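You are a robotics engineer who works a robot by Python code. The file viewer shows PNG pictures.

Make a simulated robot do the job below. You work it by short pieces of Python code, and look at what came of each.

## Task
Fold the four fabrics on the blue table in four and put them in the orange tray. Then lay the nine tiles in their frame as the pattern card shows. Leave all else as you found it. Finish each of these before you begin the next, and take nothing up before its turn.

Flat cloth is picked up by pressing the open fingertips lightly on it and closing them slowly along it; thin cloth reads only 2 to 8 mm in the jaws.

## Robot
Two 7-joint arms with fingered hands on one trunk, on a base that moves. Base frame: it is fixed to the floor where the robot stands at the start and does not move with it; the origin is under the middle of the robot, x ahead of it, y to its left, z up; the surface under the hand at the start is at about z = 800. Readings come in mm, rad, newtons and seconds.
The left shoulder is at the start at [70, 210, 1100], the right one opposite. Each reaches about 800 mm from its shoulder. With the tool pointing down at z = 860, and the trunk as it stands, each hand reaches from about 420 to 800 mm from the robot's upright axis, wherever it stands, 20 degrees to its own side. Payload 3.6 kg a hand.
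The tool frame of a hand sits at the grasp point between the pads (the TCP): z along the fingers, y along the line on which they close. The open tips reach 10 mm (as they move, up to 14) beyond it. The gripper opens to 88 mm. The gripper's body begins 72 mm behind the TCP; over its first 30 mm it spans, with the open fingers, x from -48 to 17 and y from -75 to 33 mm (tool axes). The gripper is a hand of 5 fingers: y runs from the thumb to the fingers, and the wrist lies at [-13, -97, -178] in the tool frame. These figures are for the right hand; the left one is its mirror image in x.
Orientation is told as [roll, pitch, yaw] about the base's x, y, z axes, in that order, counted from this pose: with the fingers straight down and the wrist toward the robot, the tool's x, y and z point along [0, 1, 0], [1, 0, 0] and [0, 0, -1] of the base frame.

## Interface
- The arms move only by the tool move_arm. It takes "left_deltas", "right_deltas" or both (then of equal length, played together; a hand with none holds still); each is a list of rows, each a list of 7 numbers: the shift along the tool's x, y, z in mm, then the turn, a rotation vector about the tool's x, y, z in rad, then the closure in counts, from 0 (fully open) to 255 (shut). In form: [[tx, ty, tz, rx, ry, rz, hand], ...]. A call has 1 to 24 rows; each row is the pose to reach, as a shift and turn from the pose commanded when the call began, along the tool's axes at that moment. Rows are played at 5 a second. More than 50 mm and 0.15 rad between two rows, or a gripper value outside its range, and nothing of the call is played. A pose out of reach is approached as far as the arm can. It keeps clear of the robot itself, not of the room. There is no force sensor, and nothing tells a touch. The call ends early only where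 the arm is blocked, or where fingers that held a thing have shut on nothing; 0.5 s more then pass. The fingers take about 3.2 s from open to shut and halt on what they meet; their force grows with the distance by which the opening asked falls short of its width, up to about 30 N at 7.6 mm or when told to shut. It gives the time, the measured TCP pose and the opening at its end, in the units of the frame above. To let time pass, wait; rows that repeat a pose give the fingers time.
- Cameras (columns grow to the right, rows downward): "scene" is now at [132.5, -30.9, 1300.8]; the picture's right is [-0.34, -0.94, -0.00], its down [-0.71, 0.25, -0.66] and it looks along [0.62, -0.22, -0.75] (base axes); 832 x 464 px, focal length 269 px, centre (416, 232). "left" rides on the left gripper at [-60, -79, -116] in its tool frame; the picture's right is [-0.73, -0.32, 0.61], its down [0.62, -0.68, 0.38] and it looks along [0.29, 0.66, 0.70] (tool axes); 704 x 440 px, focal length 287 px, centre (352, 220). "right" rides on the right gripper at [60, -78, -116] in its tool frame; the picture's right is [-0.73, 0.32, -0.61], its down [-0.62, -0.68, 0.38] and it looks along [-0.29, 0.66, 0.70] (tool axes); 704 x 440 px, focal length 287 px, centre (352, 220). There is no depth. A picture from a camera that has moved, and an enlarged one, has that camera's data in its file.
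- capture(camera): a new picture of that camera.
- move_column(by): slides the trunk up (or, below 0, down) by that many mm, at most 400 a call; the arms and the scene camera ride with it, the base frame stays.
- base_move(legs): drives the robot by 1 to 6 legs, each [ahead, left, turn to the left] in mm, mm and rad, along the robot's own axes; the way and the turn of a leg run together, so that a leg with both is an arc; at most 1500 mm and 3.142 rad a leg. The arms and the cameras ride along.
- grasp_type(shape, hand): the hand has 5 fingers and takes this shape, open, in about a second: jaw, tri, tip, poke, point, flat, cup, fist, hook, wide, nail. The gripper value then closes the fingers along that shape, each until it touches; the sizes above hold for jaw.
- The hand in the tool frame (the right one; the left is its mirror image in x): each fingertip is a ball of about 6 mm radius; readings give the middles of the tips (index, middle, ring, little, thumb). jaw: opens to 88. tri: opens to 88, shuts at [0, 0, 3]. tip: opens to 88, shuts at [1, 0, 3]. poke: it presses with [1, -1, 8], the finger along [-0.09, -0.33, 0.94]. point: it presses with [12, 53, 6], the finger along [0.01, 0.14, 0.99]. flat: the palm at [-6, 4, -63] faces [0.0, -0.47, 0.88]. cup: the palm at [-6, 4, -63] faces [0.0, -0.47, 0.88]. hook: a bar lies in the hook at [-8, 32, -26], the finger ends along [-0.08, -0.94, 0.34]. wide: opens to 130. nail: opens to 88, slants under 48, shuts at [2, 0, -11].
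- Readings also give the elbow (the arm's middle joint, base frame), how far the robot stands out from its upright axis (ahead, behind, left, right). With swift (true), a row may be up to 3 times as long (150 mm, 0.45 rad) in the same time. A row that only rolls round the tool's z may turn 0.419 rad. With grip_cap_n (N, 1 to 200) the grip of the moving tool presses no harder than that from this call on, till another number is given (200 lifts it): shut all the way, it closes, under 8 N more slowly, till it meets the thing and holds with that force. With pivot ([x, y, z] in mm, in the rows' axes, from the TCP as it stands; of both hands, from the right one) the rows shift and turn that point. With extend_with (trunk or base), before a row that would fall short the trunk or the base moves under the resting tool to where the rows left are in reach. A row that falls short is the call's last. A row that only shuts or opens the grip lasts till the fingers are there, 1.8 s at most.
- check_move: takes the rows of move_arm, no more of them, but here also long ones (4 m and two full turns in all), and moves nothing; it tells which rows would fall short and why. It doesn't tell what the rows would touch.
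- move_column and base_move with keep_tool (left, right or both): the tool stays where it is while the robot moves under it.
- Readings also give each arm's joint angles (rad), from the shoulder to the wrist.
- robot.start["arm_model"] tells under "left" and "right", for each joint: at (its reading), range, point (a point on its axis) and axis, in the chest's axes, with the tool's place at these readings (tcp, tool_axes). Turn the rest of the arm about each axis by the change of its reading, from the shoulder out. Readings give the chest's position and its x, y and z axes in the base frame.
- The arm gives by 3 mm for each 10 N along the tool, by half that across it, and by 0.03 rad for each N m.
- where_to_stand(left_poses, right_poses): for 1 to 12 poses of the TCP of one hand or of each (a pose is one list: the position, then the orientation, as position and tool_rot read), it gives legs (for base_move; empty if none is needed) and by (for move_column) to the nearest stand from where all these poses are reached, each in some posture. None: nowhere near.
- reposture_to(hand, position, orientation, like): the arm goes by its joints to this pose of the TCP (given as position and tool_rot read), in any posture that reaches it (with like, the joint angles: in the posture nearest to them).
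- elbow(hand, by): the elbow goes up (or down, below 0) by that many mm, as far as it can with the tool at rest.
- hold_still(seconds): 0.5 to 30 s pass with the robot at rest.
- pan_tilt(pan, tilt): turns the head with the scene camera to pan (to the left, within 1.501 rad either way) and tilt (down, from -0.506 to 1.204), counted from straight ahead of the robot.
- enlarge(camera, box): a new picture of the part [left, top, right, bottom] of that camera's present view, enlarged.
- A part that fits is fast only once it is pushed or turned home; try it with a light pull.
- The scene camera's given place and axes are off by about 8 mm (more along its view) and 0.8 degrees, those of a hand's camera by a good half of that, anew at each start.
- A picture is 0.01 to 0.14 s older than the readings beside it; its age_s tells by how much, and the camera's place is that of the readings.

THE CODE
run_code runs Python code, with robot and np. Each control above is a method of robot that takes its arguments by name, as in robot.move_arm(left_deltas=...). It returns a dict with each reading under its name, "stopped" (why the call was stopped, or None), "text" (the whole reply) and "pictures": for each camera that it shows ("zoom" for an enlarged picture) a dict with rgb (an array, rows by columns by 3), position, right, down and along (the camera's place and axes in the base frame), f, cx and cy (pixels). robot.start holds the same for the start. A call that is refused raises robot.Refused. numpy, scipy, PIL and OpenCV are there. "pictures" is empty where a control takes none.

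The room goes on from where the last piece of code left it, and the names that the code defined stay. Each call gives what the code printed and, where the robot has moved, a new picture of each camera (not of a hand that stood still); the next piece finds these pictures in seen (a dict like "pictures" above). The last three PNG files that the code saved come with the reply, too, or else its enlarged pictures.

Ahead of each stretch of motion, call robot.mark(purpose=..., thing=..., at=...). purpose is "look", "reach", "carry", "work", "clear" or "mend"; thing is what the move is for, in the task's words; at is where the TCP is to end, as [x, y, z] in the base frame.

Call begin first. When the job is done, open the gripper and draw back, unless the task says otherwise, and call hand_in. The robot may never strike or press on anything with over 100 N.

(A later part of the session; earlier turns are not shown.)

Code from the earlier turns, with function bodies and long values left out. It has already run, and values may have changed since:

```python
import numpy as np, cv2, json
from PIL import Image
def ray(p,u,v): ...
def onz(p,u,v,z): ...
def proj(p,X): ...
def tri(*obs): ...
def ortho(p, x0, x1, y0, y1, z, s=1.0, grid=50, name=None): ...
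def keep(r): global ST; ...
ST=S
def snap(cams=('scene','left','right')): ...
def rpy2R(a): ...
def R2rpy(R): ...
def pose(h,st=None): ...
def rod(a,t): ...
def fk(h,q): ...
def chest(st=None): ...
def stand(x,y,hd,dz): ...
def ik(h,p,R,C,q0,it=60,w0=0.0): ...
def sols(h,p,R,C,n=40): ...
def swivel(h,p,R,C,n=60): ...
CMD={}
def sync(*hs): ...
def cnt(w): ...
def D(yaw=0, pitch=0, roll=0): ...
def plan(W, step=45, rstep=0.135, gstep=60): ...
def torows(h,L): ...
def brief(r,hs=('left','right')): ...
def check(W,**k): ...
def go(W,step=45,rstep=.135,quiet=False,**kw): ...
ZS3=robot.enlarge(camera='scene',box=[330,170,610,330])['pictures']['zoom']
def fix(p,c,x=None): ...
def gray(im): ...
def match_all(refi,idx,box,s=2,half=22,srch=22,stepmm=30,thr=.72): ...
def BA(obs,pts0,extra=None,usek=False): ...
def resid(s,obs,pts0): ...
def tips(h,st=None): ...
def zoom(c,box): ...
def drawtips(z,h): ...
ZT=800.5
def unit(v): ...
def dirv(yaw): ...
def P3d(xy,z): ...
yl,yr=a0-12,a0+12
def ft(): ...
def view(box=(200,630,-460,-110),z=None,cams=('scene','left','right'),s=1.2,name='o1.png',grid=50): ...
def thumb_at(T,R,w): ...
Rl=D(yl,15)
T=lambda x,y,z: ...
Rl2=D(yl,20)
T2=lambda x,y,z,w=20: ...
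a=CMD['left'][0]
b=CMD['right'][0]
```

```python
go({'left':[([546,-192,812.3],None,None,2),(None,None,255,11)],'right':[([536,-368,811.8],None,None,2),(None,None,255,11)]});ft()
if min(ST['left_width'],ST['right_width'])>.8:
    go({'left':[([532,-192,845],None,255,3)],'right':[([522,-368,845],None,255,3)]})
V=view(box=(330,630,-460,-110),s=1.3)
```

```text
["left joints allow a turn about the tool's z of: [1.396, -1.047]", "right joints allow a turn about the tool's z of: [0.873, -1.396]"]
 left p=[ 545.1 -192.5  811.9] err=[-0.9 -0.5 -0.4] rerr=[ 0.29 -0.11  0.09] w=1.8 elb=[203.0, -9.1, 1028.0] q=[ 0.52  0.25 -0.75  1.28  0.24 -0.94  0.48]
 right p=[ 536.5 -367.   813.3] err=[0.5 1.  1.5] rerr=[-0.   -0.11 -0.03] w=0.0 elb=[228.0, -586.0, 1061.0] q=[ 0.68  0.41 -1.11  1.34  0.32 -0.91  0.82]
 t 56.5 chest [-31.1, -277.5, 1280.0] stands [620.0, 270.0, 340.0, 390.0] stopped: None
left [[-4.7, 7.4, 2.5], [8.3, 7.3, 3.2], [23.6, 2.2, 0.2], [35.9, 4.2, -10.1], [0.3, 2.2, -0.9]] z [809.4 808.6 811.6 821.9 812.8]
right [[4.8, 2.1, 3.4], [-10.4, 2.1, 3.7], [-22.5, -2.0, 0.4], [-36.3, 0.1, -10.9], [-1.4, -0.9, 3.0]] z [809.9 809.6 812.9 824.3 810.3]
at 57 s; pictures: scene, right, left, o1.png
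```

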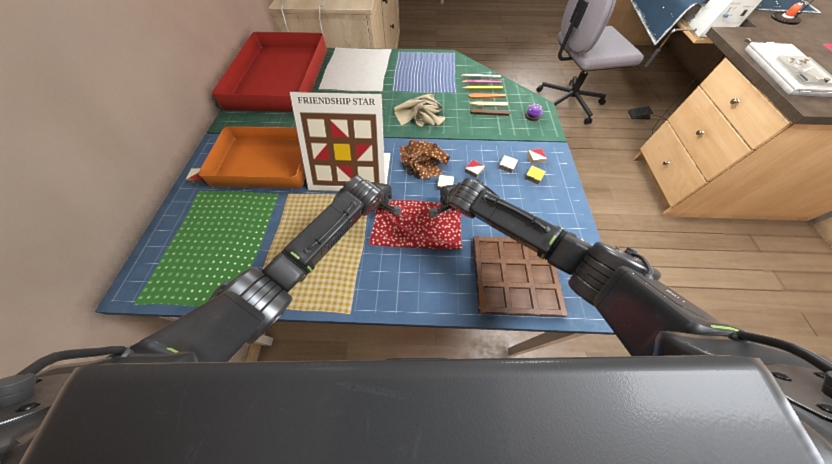

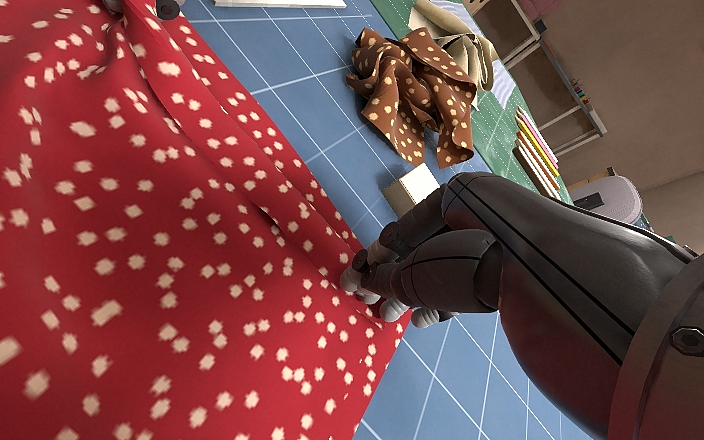

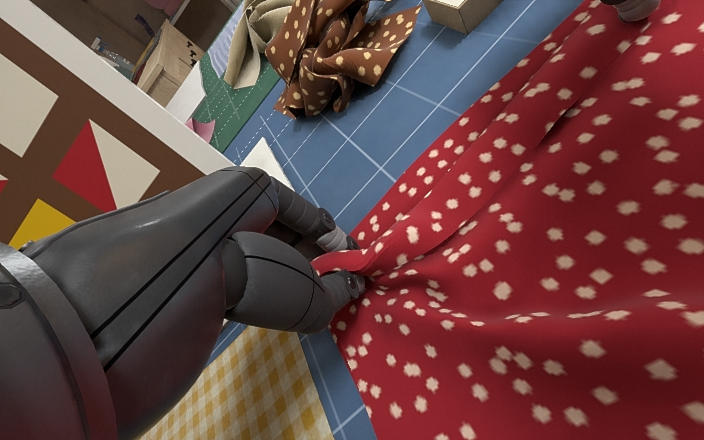

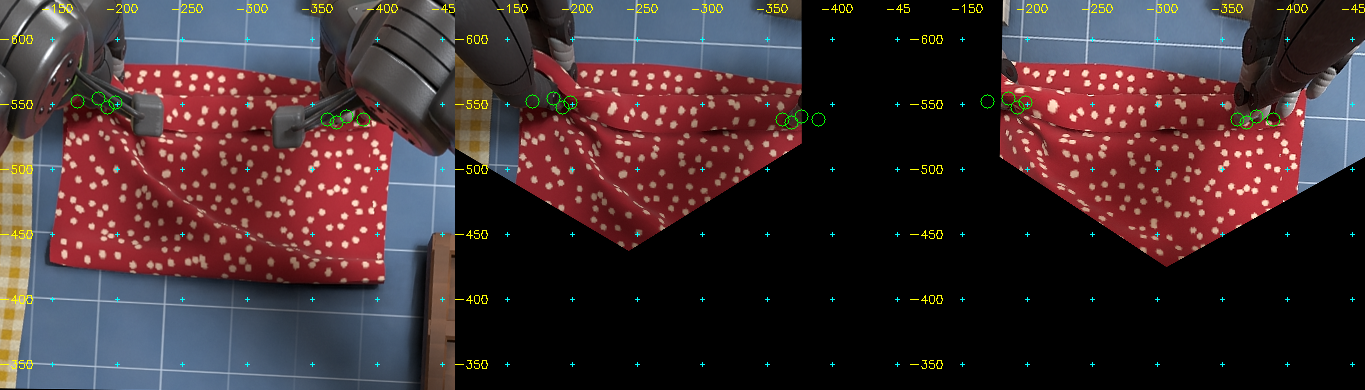

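```python
go({'right':[([536,-372,824],None,230,1),([532,-378,824],None,cnt(44),6),([532,-378,809.5],None,None,2)]});ft()
go({'right':[(None,None,255,11)]});ft()
if min(ST['left_width'],ST['right_width'])>.8:
    go({'left':[([532,-192,845],None,255,3)],'right':[([518,-378,843],None,255,3)]})
V=view(box=(330,630,-460,-110),s=1.3)
```

```text
["right joints allow a turn about the tool's z of: [0.873, -1.571]"]
 right p=[ 533.2 -377.1  810.8] err=[1.2 0.9 1.3] rerr=[-0.   -0.11 -0.08] w=42.2 elb=[223.0, -593.0, 1060.0] q=[ 0.66  0.43 -1.1   1.36  0.32 -0.9   0.81]
 t 61.0 chest [-31.1, -277.6, 1280.0] stands [630.0, 270.0, 340.0, 390.0] stopped: None
left [[-4.7, 7.4, 2.5], [8.3, 7.3, 3.2], [23.6, 2.2, 0.2], [35.9, 4.2, -10.1], [0.3, 2.2, -0.9]] z [809.5 808.7 811.7 822.  812.9]
right [[4.4, 28.6, 3.4], [-10.6, 28.0, 3.6], [-23.9, 27.4, -0.4], [-36.0, 30.3, -9.3], [0.8, -28.2, 3.0]] z [807.4 807.2 811.2 820.2 807.8]
["right joints allow a turn about the tool's z of: [0.873, -1.571]"]
 right p=[ 533.  -376.9  810.8] err=[1.  1.1 1.3] rerr=[-0.   -0.11 -0.03] w=7.3 elb=[223.0, -593.0, 1060.0] q=[ 0.66  0.43 -1.1   1.36  0.32 -0.9   0.82]
 t 64.2 chest [-31.2, -277.6, 1280.0] stands [620.0, 270.0, 340.0, 390.0] stopped: None
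left [[-4.7, 7.4, 2.5], [8.3, 7.3, 3.2], [23.6, 2.2, 0.2], [35.9, 4.2, -10.1], [0.3, 2.2, -0.9]] z [809.5 808.7 811.7 822.  812.9]
right [[1.8, 14.0, 3.4], [-10.0, 4.2, -0.7], [-23.0, 6.2, 1.7], [-36.2, 7.2, -10.1], [3.4, 5.3, -4.3]] z [807.4 811.5 809.1 821.  815.1]
["left joints allow a turn about the tool's z of: [1.571, -0.698]", "right joints allow a turn about the tool's z of: [0.524, -1.92]"]
 left p=[ 530.1 -192.   844.9] err=[-1.9  0.  -0.1] rerr=[ 0.29 -0.11  0.09] w=1.8 elb=[196.0, 8.0, 1029.0] q=[ 0.5   0.31 -0.75  1.46  0.25 -1.07  0.52]
 right p=[ 518.3 -376.9  844.3] err=[0.3 1.1 1.3] rerr=[-0.11 -0.11 -0.03] w=2.0 elb=[218.0, -611.0, 1066.0] q=[ 0.66  0.5  -1.08  1.53  0.33 -1.02  0.84]
 t 65.4 chest [-31.4, -277.6, 1280.4] stands [610.0, 270.0, 360.0, 410.0] stopped: None
at 65 s; pictures: scene, right, left, o1.png
```

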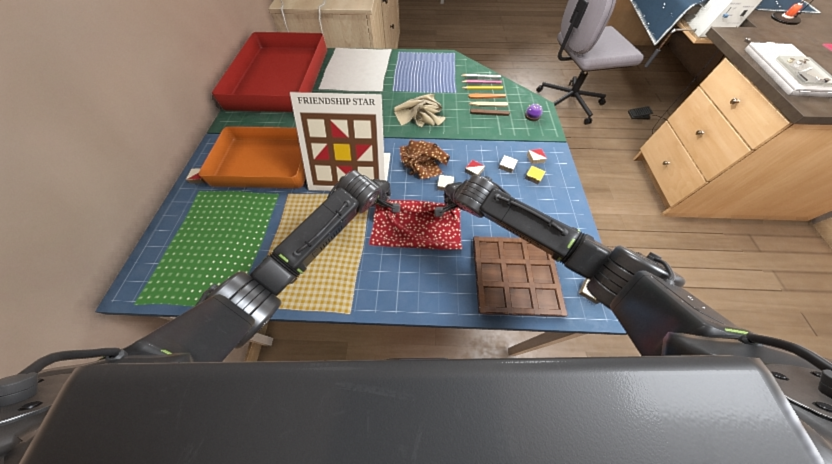

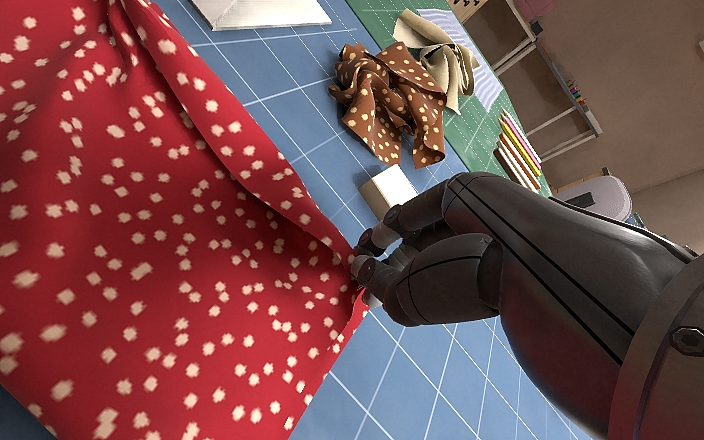

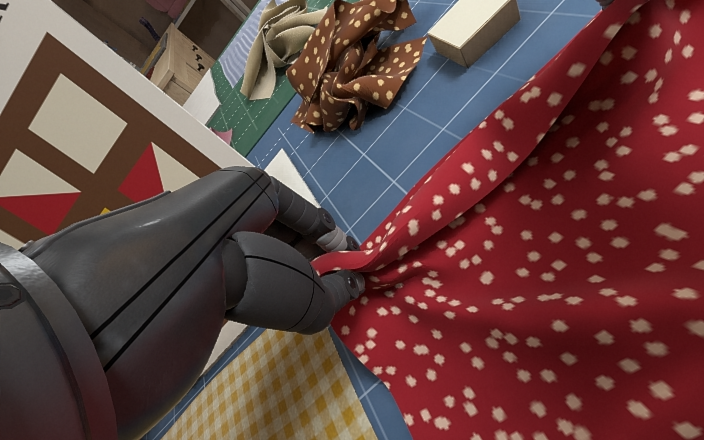

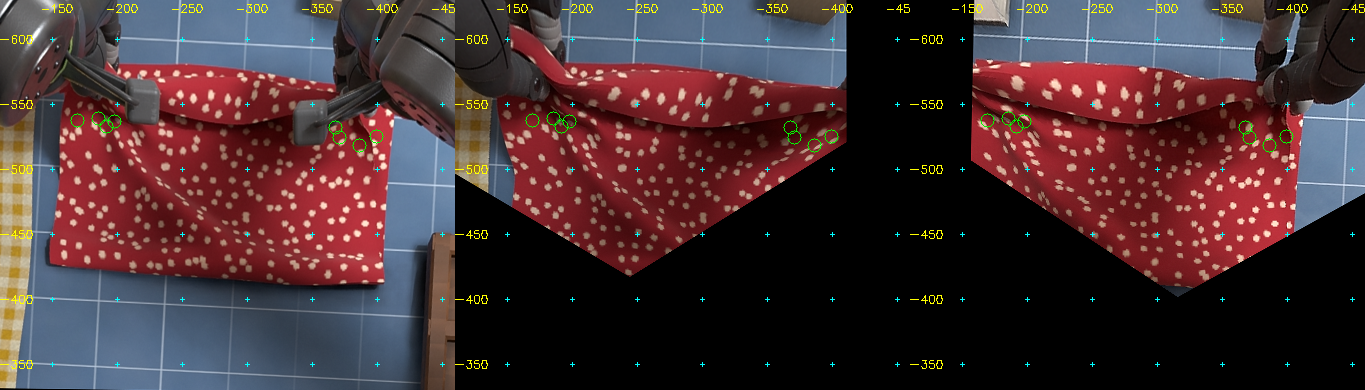

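```python
robot.mark(purpose='mend',thing='red fabric: open the fold again',at=[285,-185,830])
Lp=[(495,885),(455,915),(410,928),(365,912),(325,878),(295,842),(283,826)]
W={'left':[([x,-190+i*1.5,z],None,255) for i,(x,z) in enumerate(Lp)],'right':[([x-16-i*1.5,-377+i*1.5,z-1],None,255) for i,(x,z) in enumerate(Lp)]}
go(W,step=30)
V=view(box=(180,630,-460,-110),s=1.3)
```

```text
["left joints allow a turn about the tool's z of: [5.061, -0.873]", "right joints allow a turn about the tool's z of: [0.873, -1.571]"]
 left p=[ 281.9 -181.   826.6] err=[-1.1  0.   0.6] rerr=[ 0.11 -0.11 -0.03] w=1.8 elb=[74.0, 119.0, 1037.0] q=[ 0.11  0.73 -1.12  2.19 -0.17 -1.22  1.1 ]
 right p=[ 258.5 -368.1  824.9] err=[ 0.5 -0.1 -0.1] rerr=[-0.17 -0.11 -0.48] w=1.7 elb=[122.0, -682.0, 1058.0] q=[ 0.36  0.78 -1.49  2.22 -0.22 -1.32  1.4 ]
 t 68.6 chest [-33.6, -277.2, 1280.1] stands [360.0, 270.0, 470.0, 470.0] stopped: None
at 69 s; pictures: scene, right, left, o1.png
```

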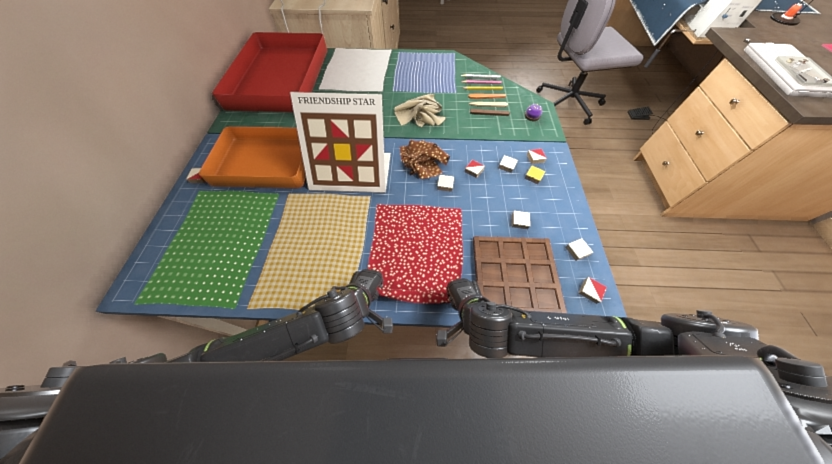

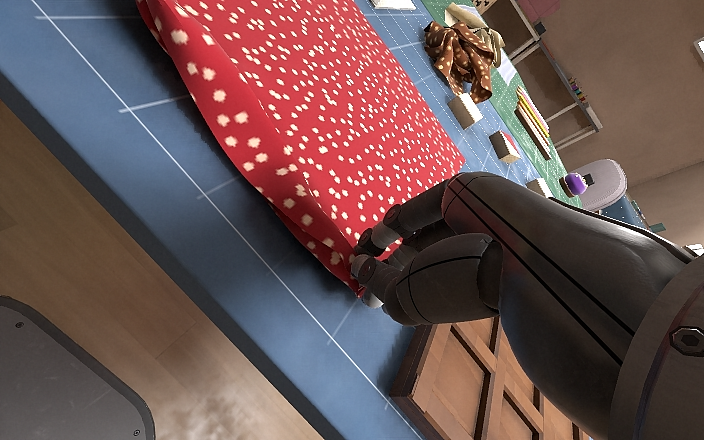

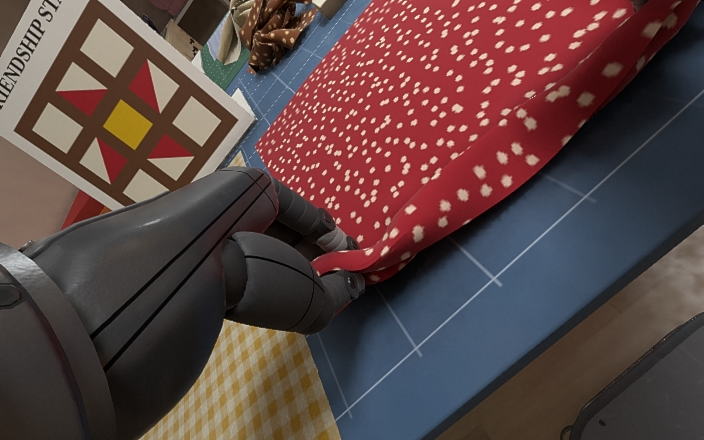

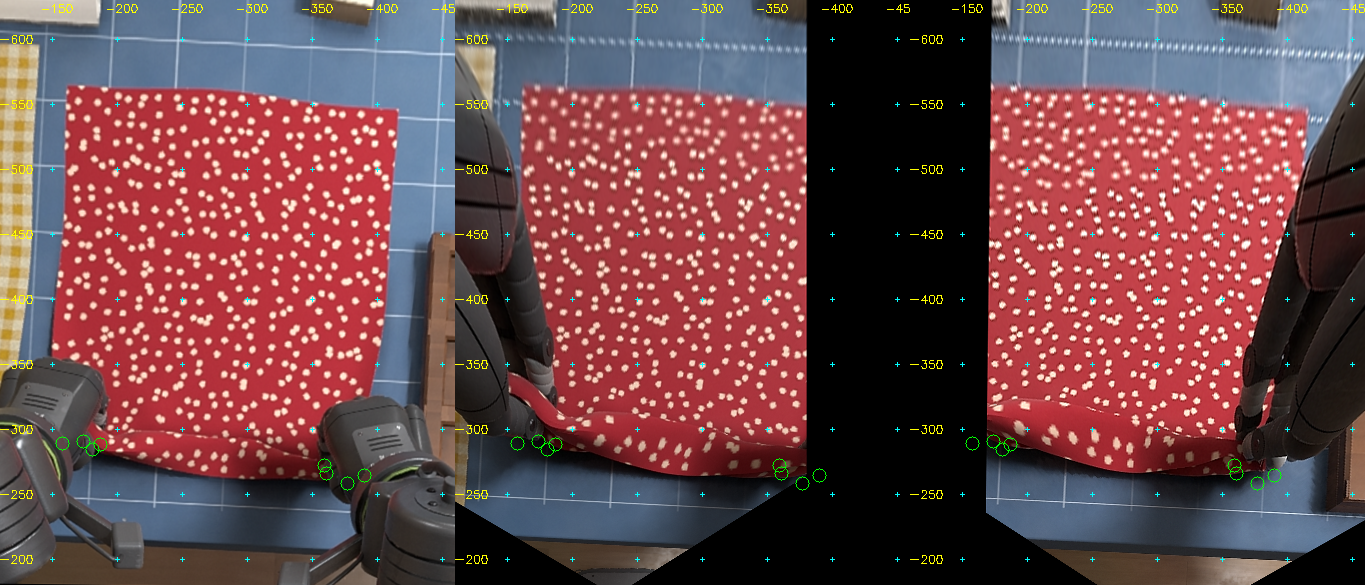

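```python
W={'left':[([218,-180,828],D(-14,10),255,3),([214,-180,830],None,cnt(50),8),([225,-176,885],D(-25,0),cnt(50),3)],
   'right':[([204,-367,828],D(12,10),255,3),([200,-367,830],None,cnt(50),8),([212,-372,885],D(25,0),cnt(50),3)]}
r=check(W)
if 'short' not in r['text']:
    go({h:W[h][:2] for h in W})
    V=view(box=(150,600,-460,-110),s=1.3)
```

```text
14 rows; every row is in reach
left fingertips at the last pose, as now bent (base frame): [[228.0, -184.0, 883.0], [234.0, -172.0, 883.0], [236.0, -155.0, 886.0], [243.0, -145.0, 896.0], [226.0, -177.0, 887.0]]
right fingertips at the last pose, as now bent (base frame): [[223.0, -361.0, 880.0], [214.0, -381.0, 887.0], [224.0, -392.0, 884.0], [231.0, -402.0, 895.0], [217.0, -364.0, 888.0]]
["left joints allow a turn about the tool's z of: [4.538, -1.222]", "right joints allow a turn about the tool's z of: [1.047, -2.094]"]
 left p=[ 212.6 -179.4  830.8] err=[-1.4  0.6  0.8] rerr=[ 0.32  0.12 -0.02] w=49.4 elb=[18.0, 139.0, 1052.0] q=[-0.12  0.82 -1.22  2.27 -0.65 -1.13  1.3 ]
 right p=[ 199.8 -367.2  830.2] err=[-0.2 -0.2  0.2] rerr=[-0.03 -0.05 -0.37] w=49.3 elb=[33.0, -689.0, 1048.0] q=[-0.04  0.81 -1.37  2.27 -0.7  -1.23  1.39]
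 t 73.3 chest [-34.2, -277.3, 1280.8] stands [300.0, 270.0, 490.0, 480.0] stopped: None
at 74 s; pictures: scene, right, left, o1.png
```

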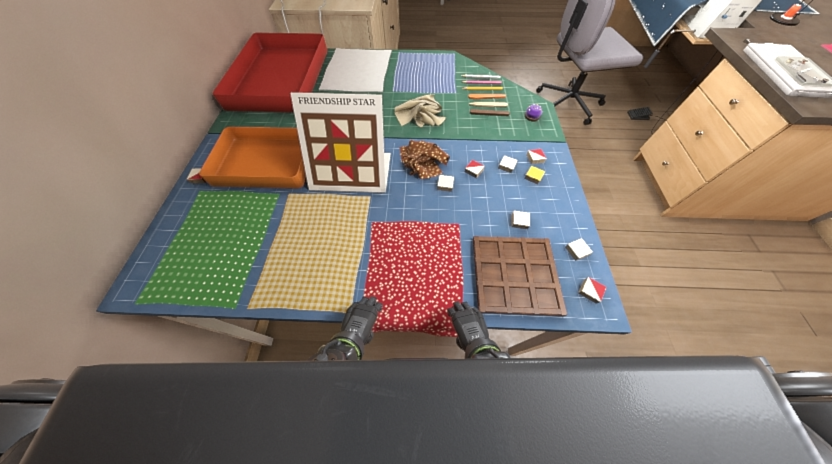

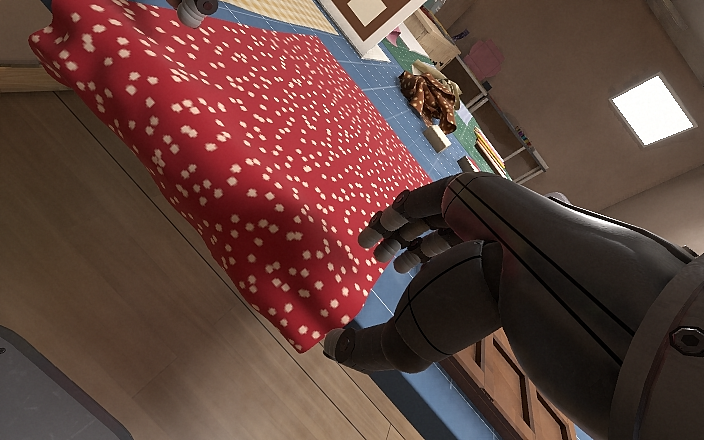

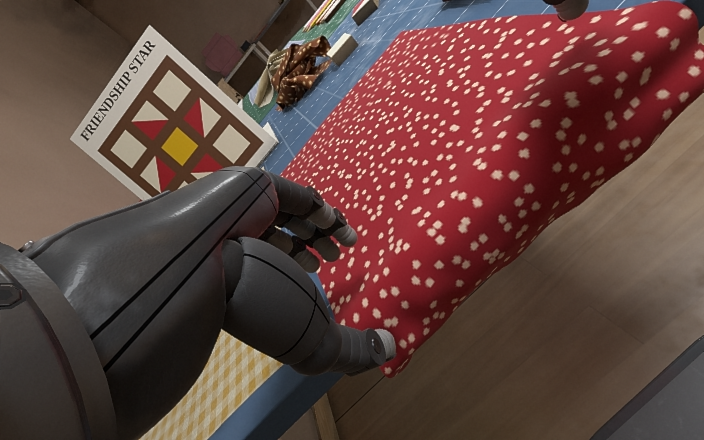

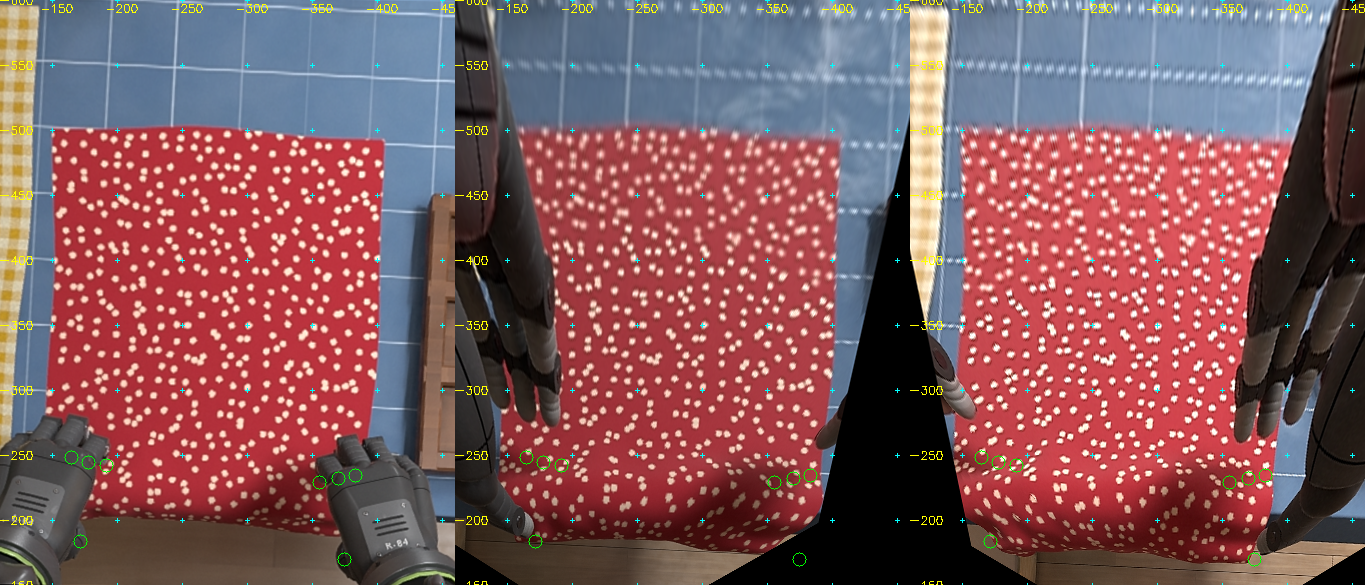

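```python
def midpinch(pl,pr,yl,yr,w=56,zp=806.5,via=None):
    W={'left':[(P3d(pl,835),D(yl),cnt(w),3),(P3d(pl,815),None,None,1),(P3d(pl,zp),None,None,2)],
       'right':[(P3d(pr,835),D(yr),cnt(w),3),(P3d(pr,815),None,None,1),(P3d(pr,zp),None,None,2)]}
    if via:
        for h in W: W[h]=via[h]+W[h]
    return W
robot.mark(purpose='reach',thing='red fabric, middle line',at=[323,-173,807])
sync()
W=midpinch([323.5,-174],[315,-373],-10,6,via={'left':[([235,-178,850],D(-12,5),cnt(56))],'right':[([225,-369,850],D(10,5),cnt(56))]})
r=check(W)
if 'short' not in r['text']:
    go(W);ft()
    robot.mark(purpose='work',thing='red fabric: first fold',at=[323,-173,807])
    go({h:[(None,None,255,13),(None,None,255,1)] for h in W});ft()
    V=view(box=(150,600,-460,-110),s=1.3)
```

```text
7 rows; every row is in reach
left fingertips at the last pose, as now bent (base frame): [[354.0, -185.0, 804.0], [356.0, -171.0, 804.0], [359.0, -158.0, 807.0], [363.0, -145.0, 817.0], [293.0, -169.0, 804.0]]
right fingertips at the last pose, as now bent (base frame): [[346.0, -365.0, 803.0], [348.0, -379.0, 802.0], [349.0, -393.0, 806.0], [353.0, -406.0, 816.0], [284.0, -378.0, 803.0]]
["left joints allow a turn about the tool's z of: [4.712, -0.873]", "right joints allow a turn about the tool's z of: [0.873, -4.887]"]
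 left p=[ 323.6 -174.7  809.8] err=[ 0.1 -0.7  3.3] rerr=[-0.17 -0.    0.03] w=55.9 elb=[92.0, 109.0, 1034.0] q=[ 0.17  0.69 -1.08  2.05 -0.1  -1.15  1.09]
 right p=[ 315.8 -372.8  810. ] err=[0.8 0.2 3.5] rerr=[-0.29  0.11 -0.02] w=55.4 elb=[79.0, -650.0, 1022.0] q=[ 0.11  0.64 -1.04  2.06 -0.17 -1.21  1.11]
 t 75.7 chest [-34.8, -277.1, 1280.5] stands [420.0, 270.0, 460.0, 450.0] stopped: None
left [[-5.4, 34.2, 2.9], [8.4, 32.9, 3.2], [23.0, 33.5, -0.1], [34.4, 33.8, -10.0], [-0.1, -34.8, 3.1]] z [807.  806.7 810.  819.9 806.6]
right [[5.1, 34.0, 3.0], [-9.1, 33.5, 2.8], [-22.8, 34.1, -0.4], [-35.4, 32.5, -9.2], [-0.2, -34.9, 1.5]] z [807.2 807.3 810.5 819.3 808.3]
["left joints allow a turn about the tool's z of: [4.712, -0.873]", "right joints allow a turn about the tool's z of: [0.873, -4.887]"]
 left p=[ 324.1 -174.   809.7] err=[0.6 0.  3.2] rerr=[-0.63 -0.    0.03] w=5.6 elb=[92.0, 109.0, 1034.0] q=[ 0.17  0.69 -1.08  2.05 -0.11 -1.15  1.09]
 right p=[ 316.1 -373.   809.7] err=[1.1 0.  3.2] rerr=[-0.4   0.23 -0.02] w=5.9 elb=[79.0, -650.0, 1022.0] q=[ 0.11  0.64 -1.04  2.06 -0.17 -1.21  1.12]
 t 81.7 chest [-34.6, -277.0, 1280.3] stands [400.0, 270.0, 460.0, 450.0] stopped: None
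left [[-7.6, 10.3, 3.0], [9.8, 6.8, 1.4], [22.9, 5.7, 0.0], [35.6, 6.3, -10.0], [-1.9, 0.9, -1.0]] z [806.8 808.4 809.8 819.8 810.7]
right [[7.6, 9.1, 3.1], [-9.2, 10.0, 2.9], [-22.2, 6.0, -0.2], [-36.3, 7.9, -9.6], [1.7, 2.0, -2.6]] z [806.7 806.8 809.9 819.2 812.3]
at 82 s; pictures: scene, right, left, o1.png
```

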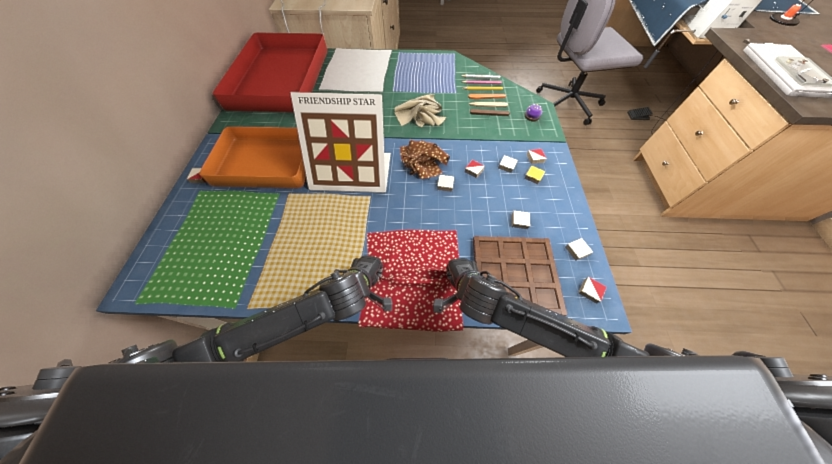

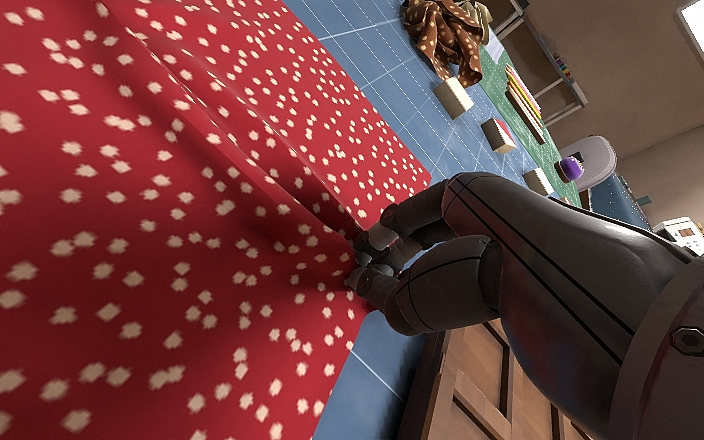

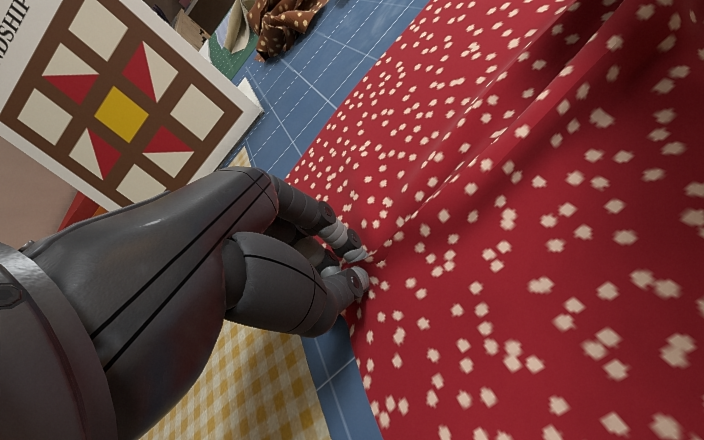

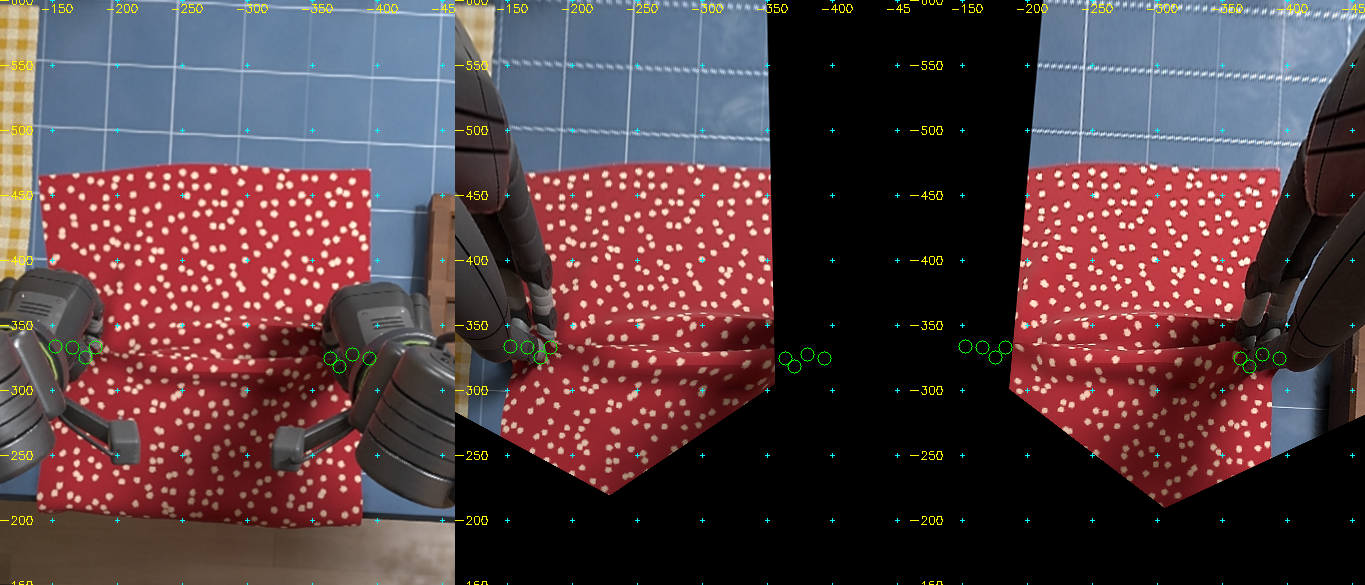

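```python
def pair(c,phi,sep,dl,dr=None,pitch=0,g=255,n=1):
    dr=dl if dr is None else dr;c=np.array(c,float);s=dirv(phi+90)*sep/2;Rp=rod(dirv(phi+90),-np.radians(pitch))
    return {'left':(c+s,Rp@D(phi-dl),g,n),'right':(c-s,Rp@D(phi+dr),g,n)}
def seq(L): return {h:[a[h] for a in L] for h in L[0]}
W=seq([pair([322,-275,850],-2.3,201,8,n=2),pair([360,-279,925],-2.3,203,8,pitch=8),pair([480,-285,1000],-2.3,204,8,pitch=20)])
r=check(W)
if 'short' not in r['text']:
    go(W,step=30)
    Z=zoom('scene',[330,150,510,290])
```

```text
8 rows; every row is in reach
left fingertips at the last pose, as now bent (base frame): [[493.0, -192.0, 1001.0], [493.0, -175.0, 1002.0], [494.0, -161.0, 1004.0], [493.0, -149.0, 1014.0], [484.0, -186.0, 1002.0]]
right fingertips at the last pose, as now bent (base frame): [[485.0, -378.0, 1000.0], [486.0, -395.0, 1002.0], [484.0, -410.0, 1004.0], [482.0, -422.0, 1014.0], [477.0, -385.0, 1003.0]]
["left joints allow a turn about the tool's z of: [4.363, -0.175]", "right joints allow a turn about the tool's z of: [0.524, -4.538]"]
 left p=[ 484.8 -183.9 1000.7] err=[ 0.71 -0.82  0.7 ] rerr=[-0.32 -0.16  0.17] w=3.5 elb=[188.0, 93.0, 1066.0] q=[ 0.55  0.62 -0.91  2.13  0.04 -1.27  0.91]
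 right p=[ 476.5 -386.7 1000.4] err=[0.59 0.22 0.4 ] rerr=[-0.08  0.03  0.18] w=2.3 elb=[145.0, -606.0, 1018.0] q=[ 0.31  0.45 -0.64  2.17 -0.07 -1.34  0.69]
 t 84.7 chest [-31.8, -277.2, 1280.0] stands [550.0, 270.0, 440.0, 400.0] stopped: None
at 85 s; pictures: scene, right, left, 149_zoom.png
```

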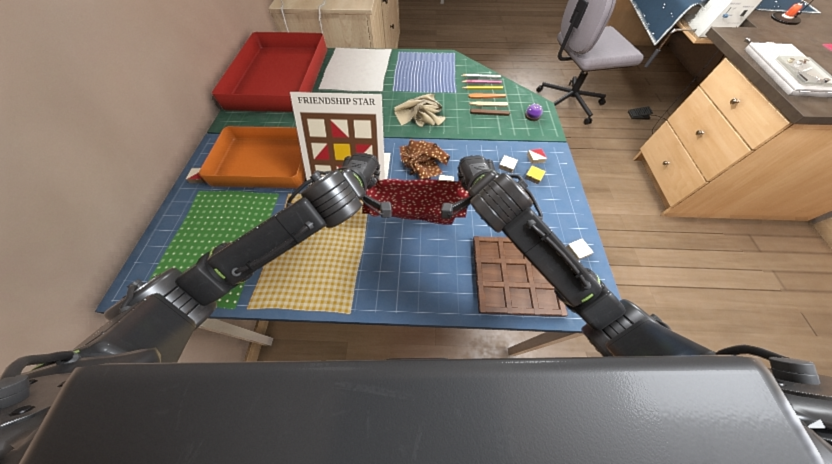

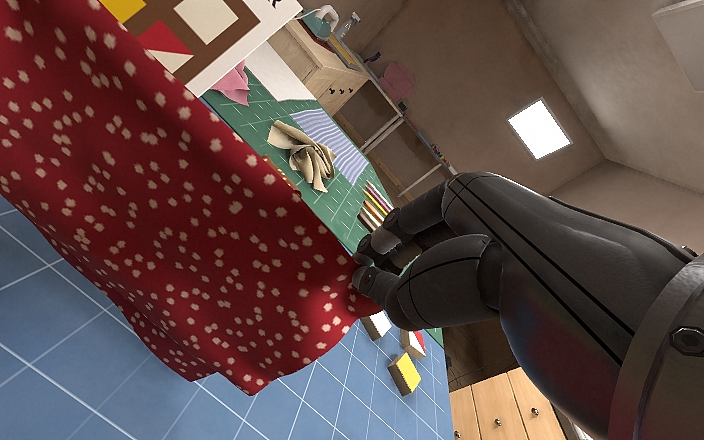

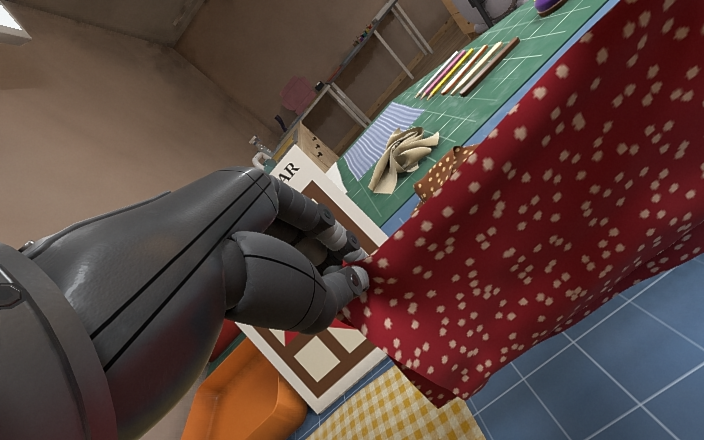

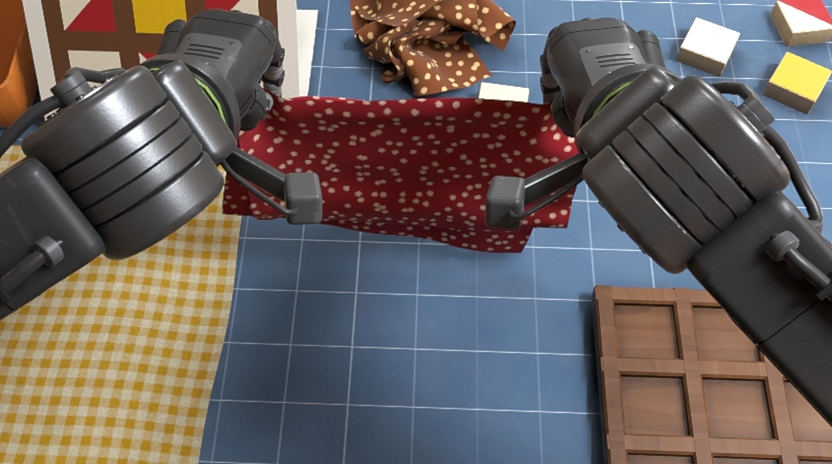

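```python
pr_=fix(seen['right'],'right');pl_=fix(seen['left'],'left')
print(tri((Z,568,228),(pr_,250,396)),tri((Z,521,252),(pr_,190,381)),tri((Z,533,229),(pr_,216,371)))
print(tri((Z,224,214),(pl_,440,409)),tri((Z,256,220),(pl_,468,401)))
A=[zoom('right',[60,250,330,420]),zoom('left',[360,260,630,430])]
Image.fromarray(np.hstack([a['rgb'] for a in A])).save('o1.png')
```

```text
(array([ 473.06, -413.29,  860.09]), [1.4, 1.4]) (array([ 498.51, -386.69,  778.99]), [0.8, 0.8]) (array([ 494.32, -391.05,  823.68]), [0.3, 0.3])
(array([ 499.49, -129.83,  844.62]), [0.4, 0.4]) (array([ 478.87, -161.07,  866.28]), [0.4, 0.4])
at 87 s; pictures: o1.png
```

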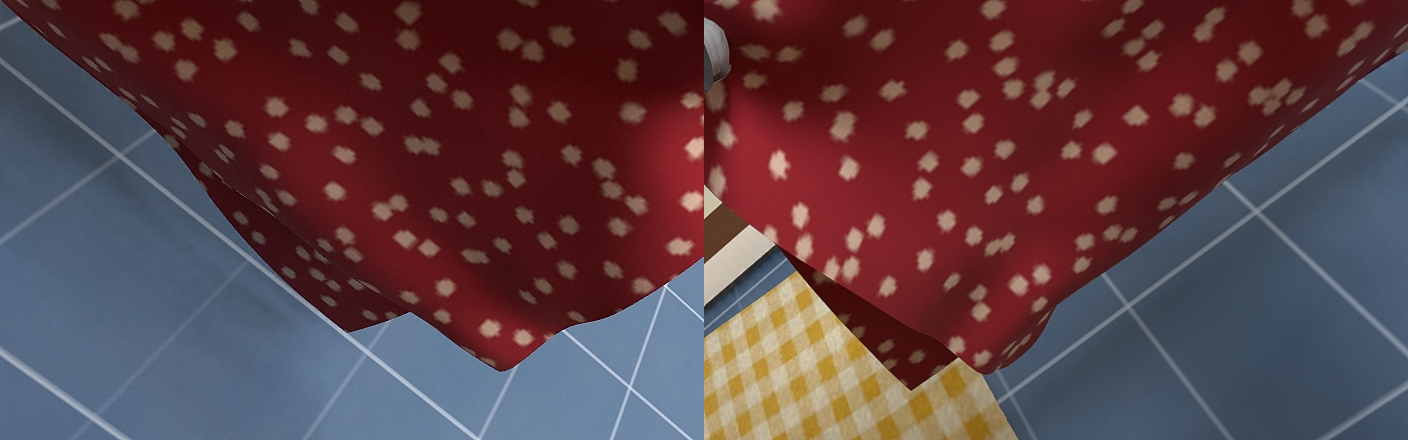

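```python
def planeview(p,O,ex,ey,w,h,s=2):
    X=np.array(O)[None,None]+np.array(ex)*((np.arange(int(w*s))+.5)/s)[None,:,None]+np.array(ey)*((np.arange(int(h*s))+.5)/s)[:,None,None]
    uv=proj(p,X).astype(np.float32);uv[((X-p['position'])@p['along'])<=0]=-10
    return cv2.remap(np.ascontiguousarray(p['rgb']),uv[...,0]-.5,uv[...,1]-.5,cv2.INTER_CUBIC)
ref=ortho(fix(ZS3,'scene'),215,455,-440,-120,ZT,2,grid=0)
br=lambda a:np.clip(a.astype(float)*1.7,0,255).astype(np.uint8)
O=[484,-125,1030];ex=[-.04,-1,0];ey=[0,0,-1]
a=br(planeview(pr_,O,ex,ey,320,240));b=br(planeview(pl_,O,ex,ey,320,240));c=br(planeview(Z,O,ex,ey,320,240))
Image.fromarray(np.vstack([np.hstack([ref,c]),np.hstack([b,a])])).save('o1.png')
```

```text
at 87 s; pictures: o1.png
```

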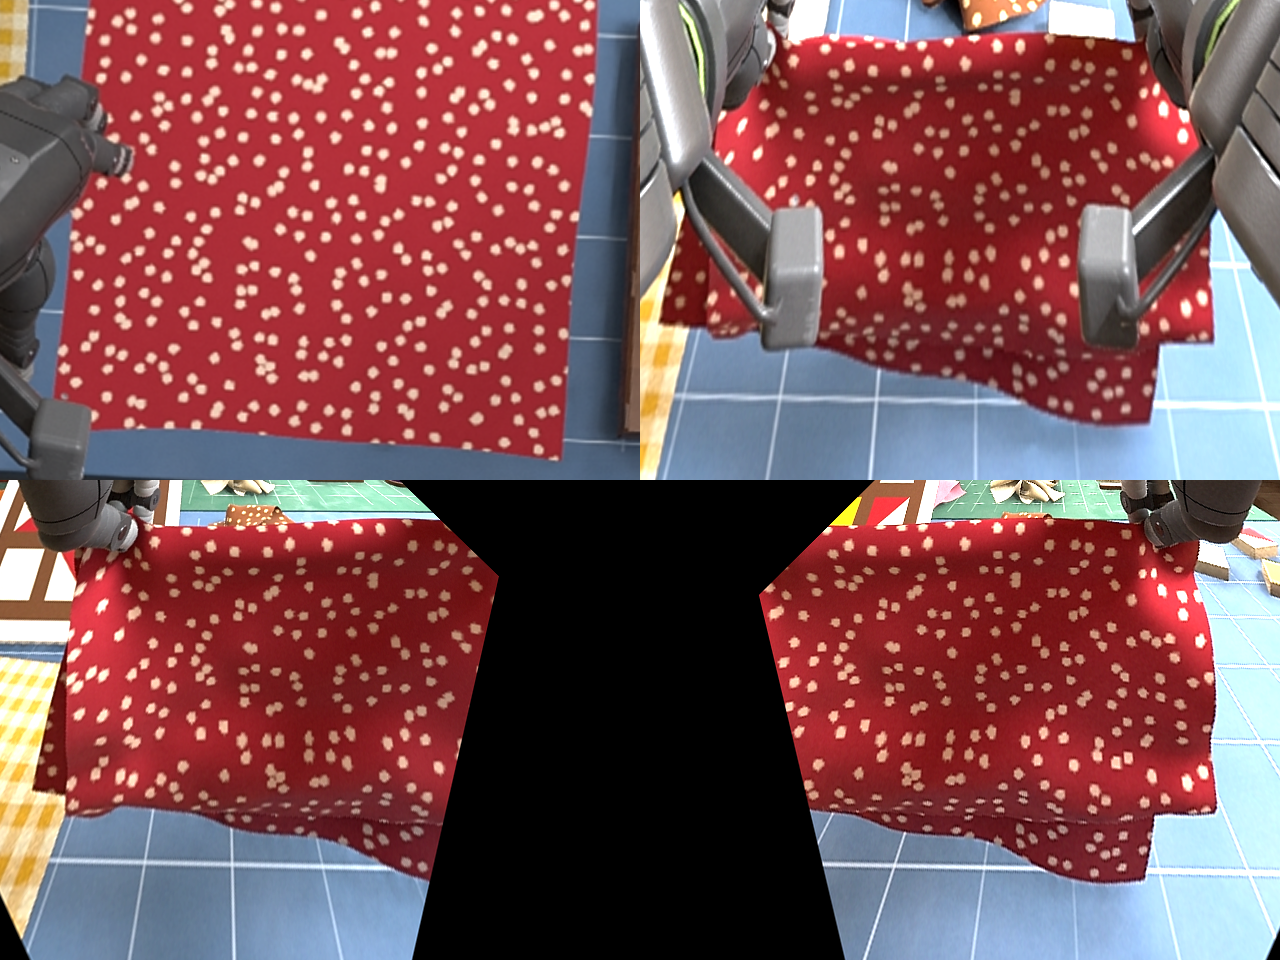

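```python
robot.mark(purpose='work',thing='red fabric: lay the first fold down',at=[305,-185,817])
W=seq([pair([476,-285,975],-2.3,204,8,pitch=20),pair([440,-284,940],-2.3,204,8,pitch=20),pair([370,-281,872],-2.3,204,8,pitch=20),pair([303,-279,818],-2.3,204,8,pitch=20)])
r=check(W)
if 'short' not in r['text']:
    go(W,step=22)
    V=view(box=(200,560,-460,-110),s=1.3)
```

```text
8 rows; every row is in reach
left fingertips at the last pose, as now bent (base frame): [[318.0, -186.0, 818.0], [315.0, -171.0, 819.0], [314.0, -156.0, 820.0], [315.0, -143.0, 831.0], [309.0, -180.0, 820.0]]
right fingertips at the last pose, as now bent (base frame): [[310.0, -375.0, 817.0], [308.0, -390.0, 819.0], [305.0, -404.0, 820.0], [303.0, -417.0, 830.0], [302.0, -381.0, 820.0]]
["left joints allow a turn about the tool's z of: [1.92, -1.396]", "right joints allow a turn about the tool's z of: [1.222, -4.538]"]
 left p=[ 307.  -178.2  818.7] err=[-0.09 -1.12  0.7 ] rerr=[-0.32 -0.23  0.06] w=3.5 elb=[39.0, 111.0, 1029.0] q=[-0.04  0.7  -1.11  2.06 -0.74 -1.02  1.35]
 right p=[ 299.2 -381.1  818.8] err=[ 0.29 -0.18  0.8 ] rerr=[-0.19  0.03  0.19] w=2.3 elb=[-34.0, -623.0, 1012.0] q=[-0.33  0.52 -0.79  2.06 -0.81 -0.91  1.16]
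 t 90.6 chest [-34.1, -277.1, 1280.6] stands [380.0, 270.0, 460.0, 420.0] stopped: None
at 91 s; pictures: scene, right, left, o1.png
```

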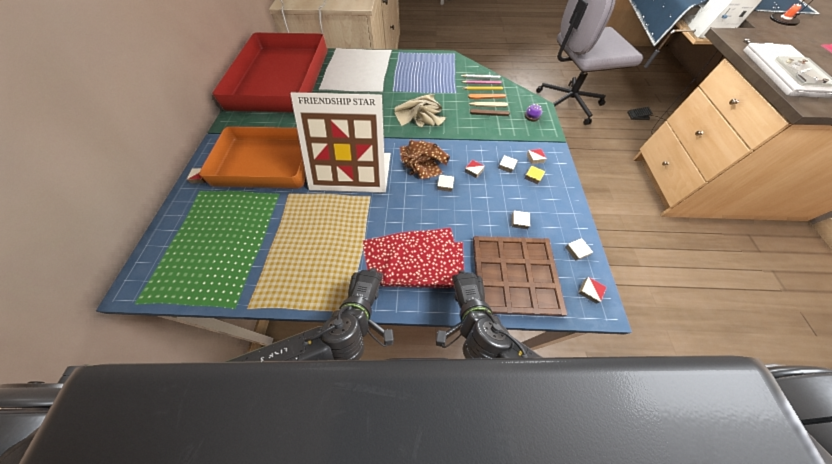

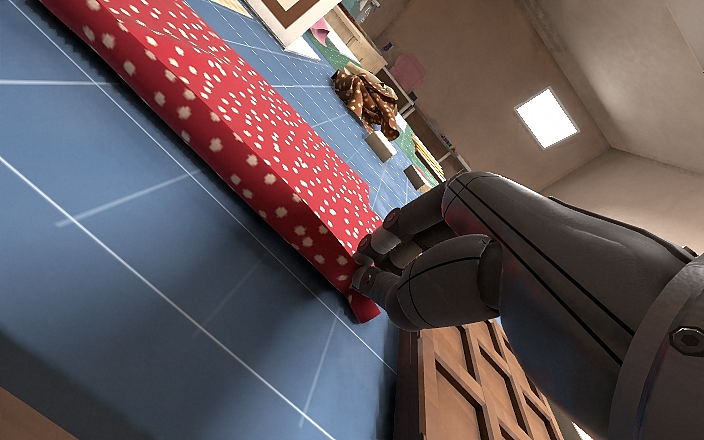

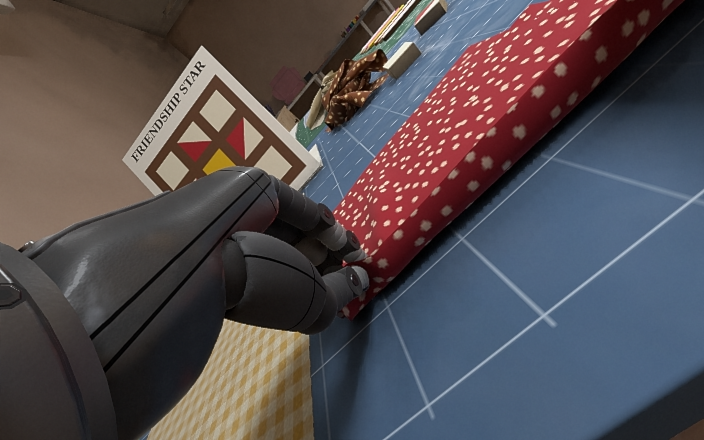

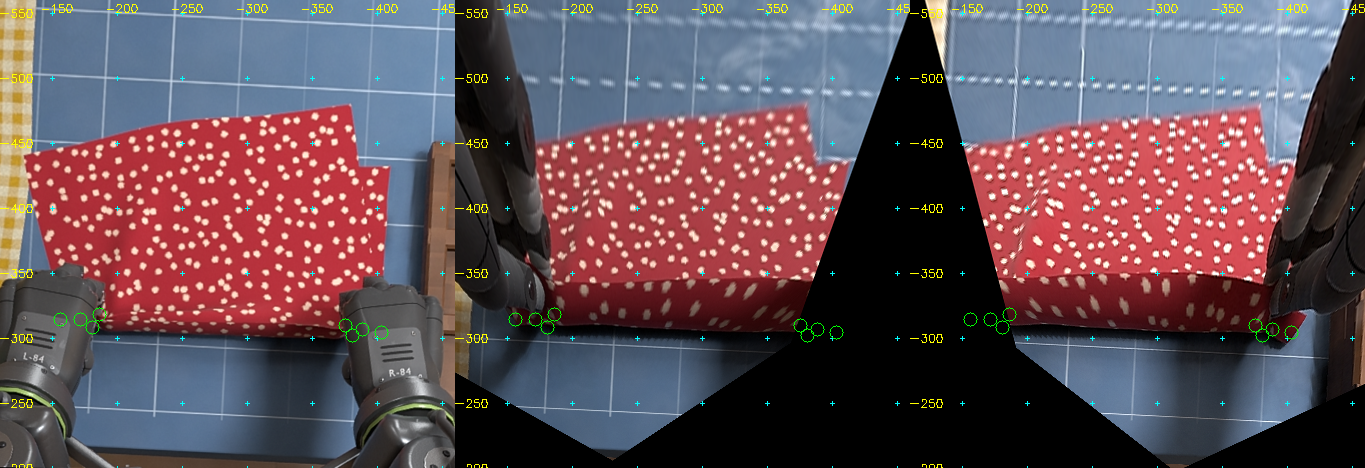

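```python
robot.mark(purpose='clear',thing='red fabric',at=[290,-170,880])
W=seq([pair([297,-279,820],-2.3,204,8,pitch=20,g=cnt(40),n=7),pair([292,-279,845],-2.3,210,8,pitch=12,g=cnt(50),n=2),pair([290,-279,885],-2.3,250,8,pitch=0,g=cnt(56),n=2)])
go(W)
V=view(box=(200,560,-460,-110),s=1.3)
Z=zoom('scene',[345,210,485,310])
```

```text
["left joints allow a turn about the tool's z of: [5.061, 0.0]", "right joints allow a turn about the tool's z of: [0.524, -5.236]"]
 left p=[ 295.6 -154.1  884.7] err=[ 0.58  0.   -0.3 ] rerr=[-0.17 -0.23  0.01] w=54.7 elb=[78.0, 142.0, 1058.0] q=[ 0.12  0.82 -0.99  2.37 -0.03 -1.32  1.05]
 right p=[ 285.5 -403.8  885.2] err=[0.52 0.1  0.2 ] rerr=[-0.29 -0.11 -0.2 ] w=55.6 elb=[10.0, -655.0, 1023.0] q=[-0.18  0.64 -0.7   2.39 -0.14 -1.36  0.84]
 t 95.1 chest [-33.8, -277.1, 1280.7] stands [390.0, 270.0, 490.0, 450.0] stopped: None
at 95 s; pictures: scene, right, left, o1.png
```

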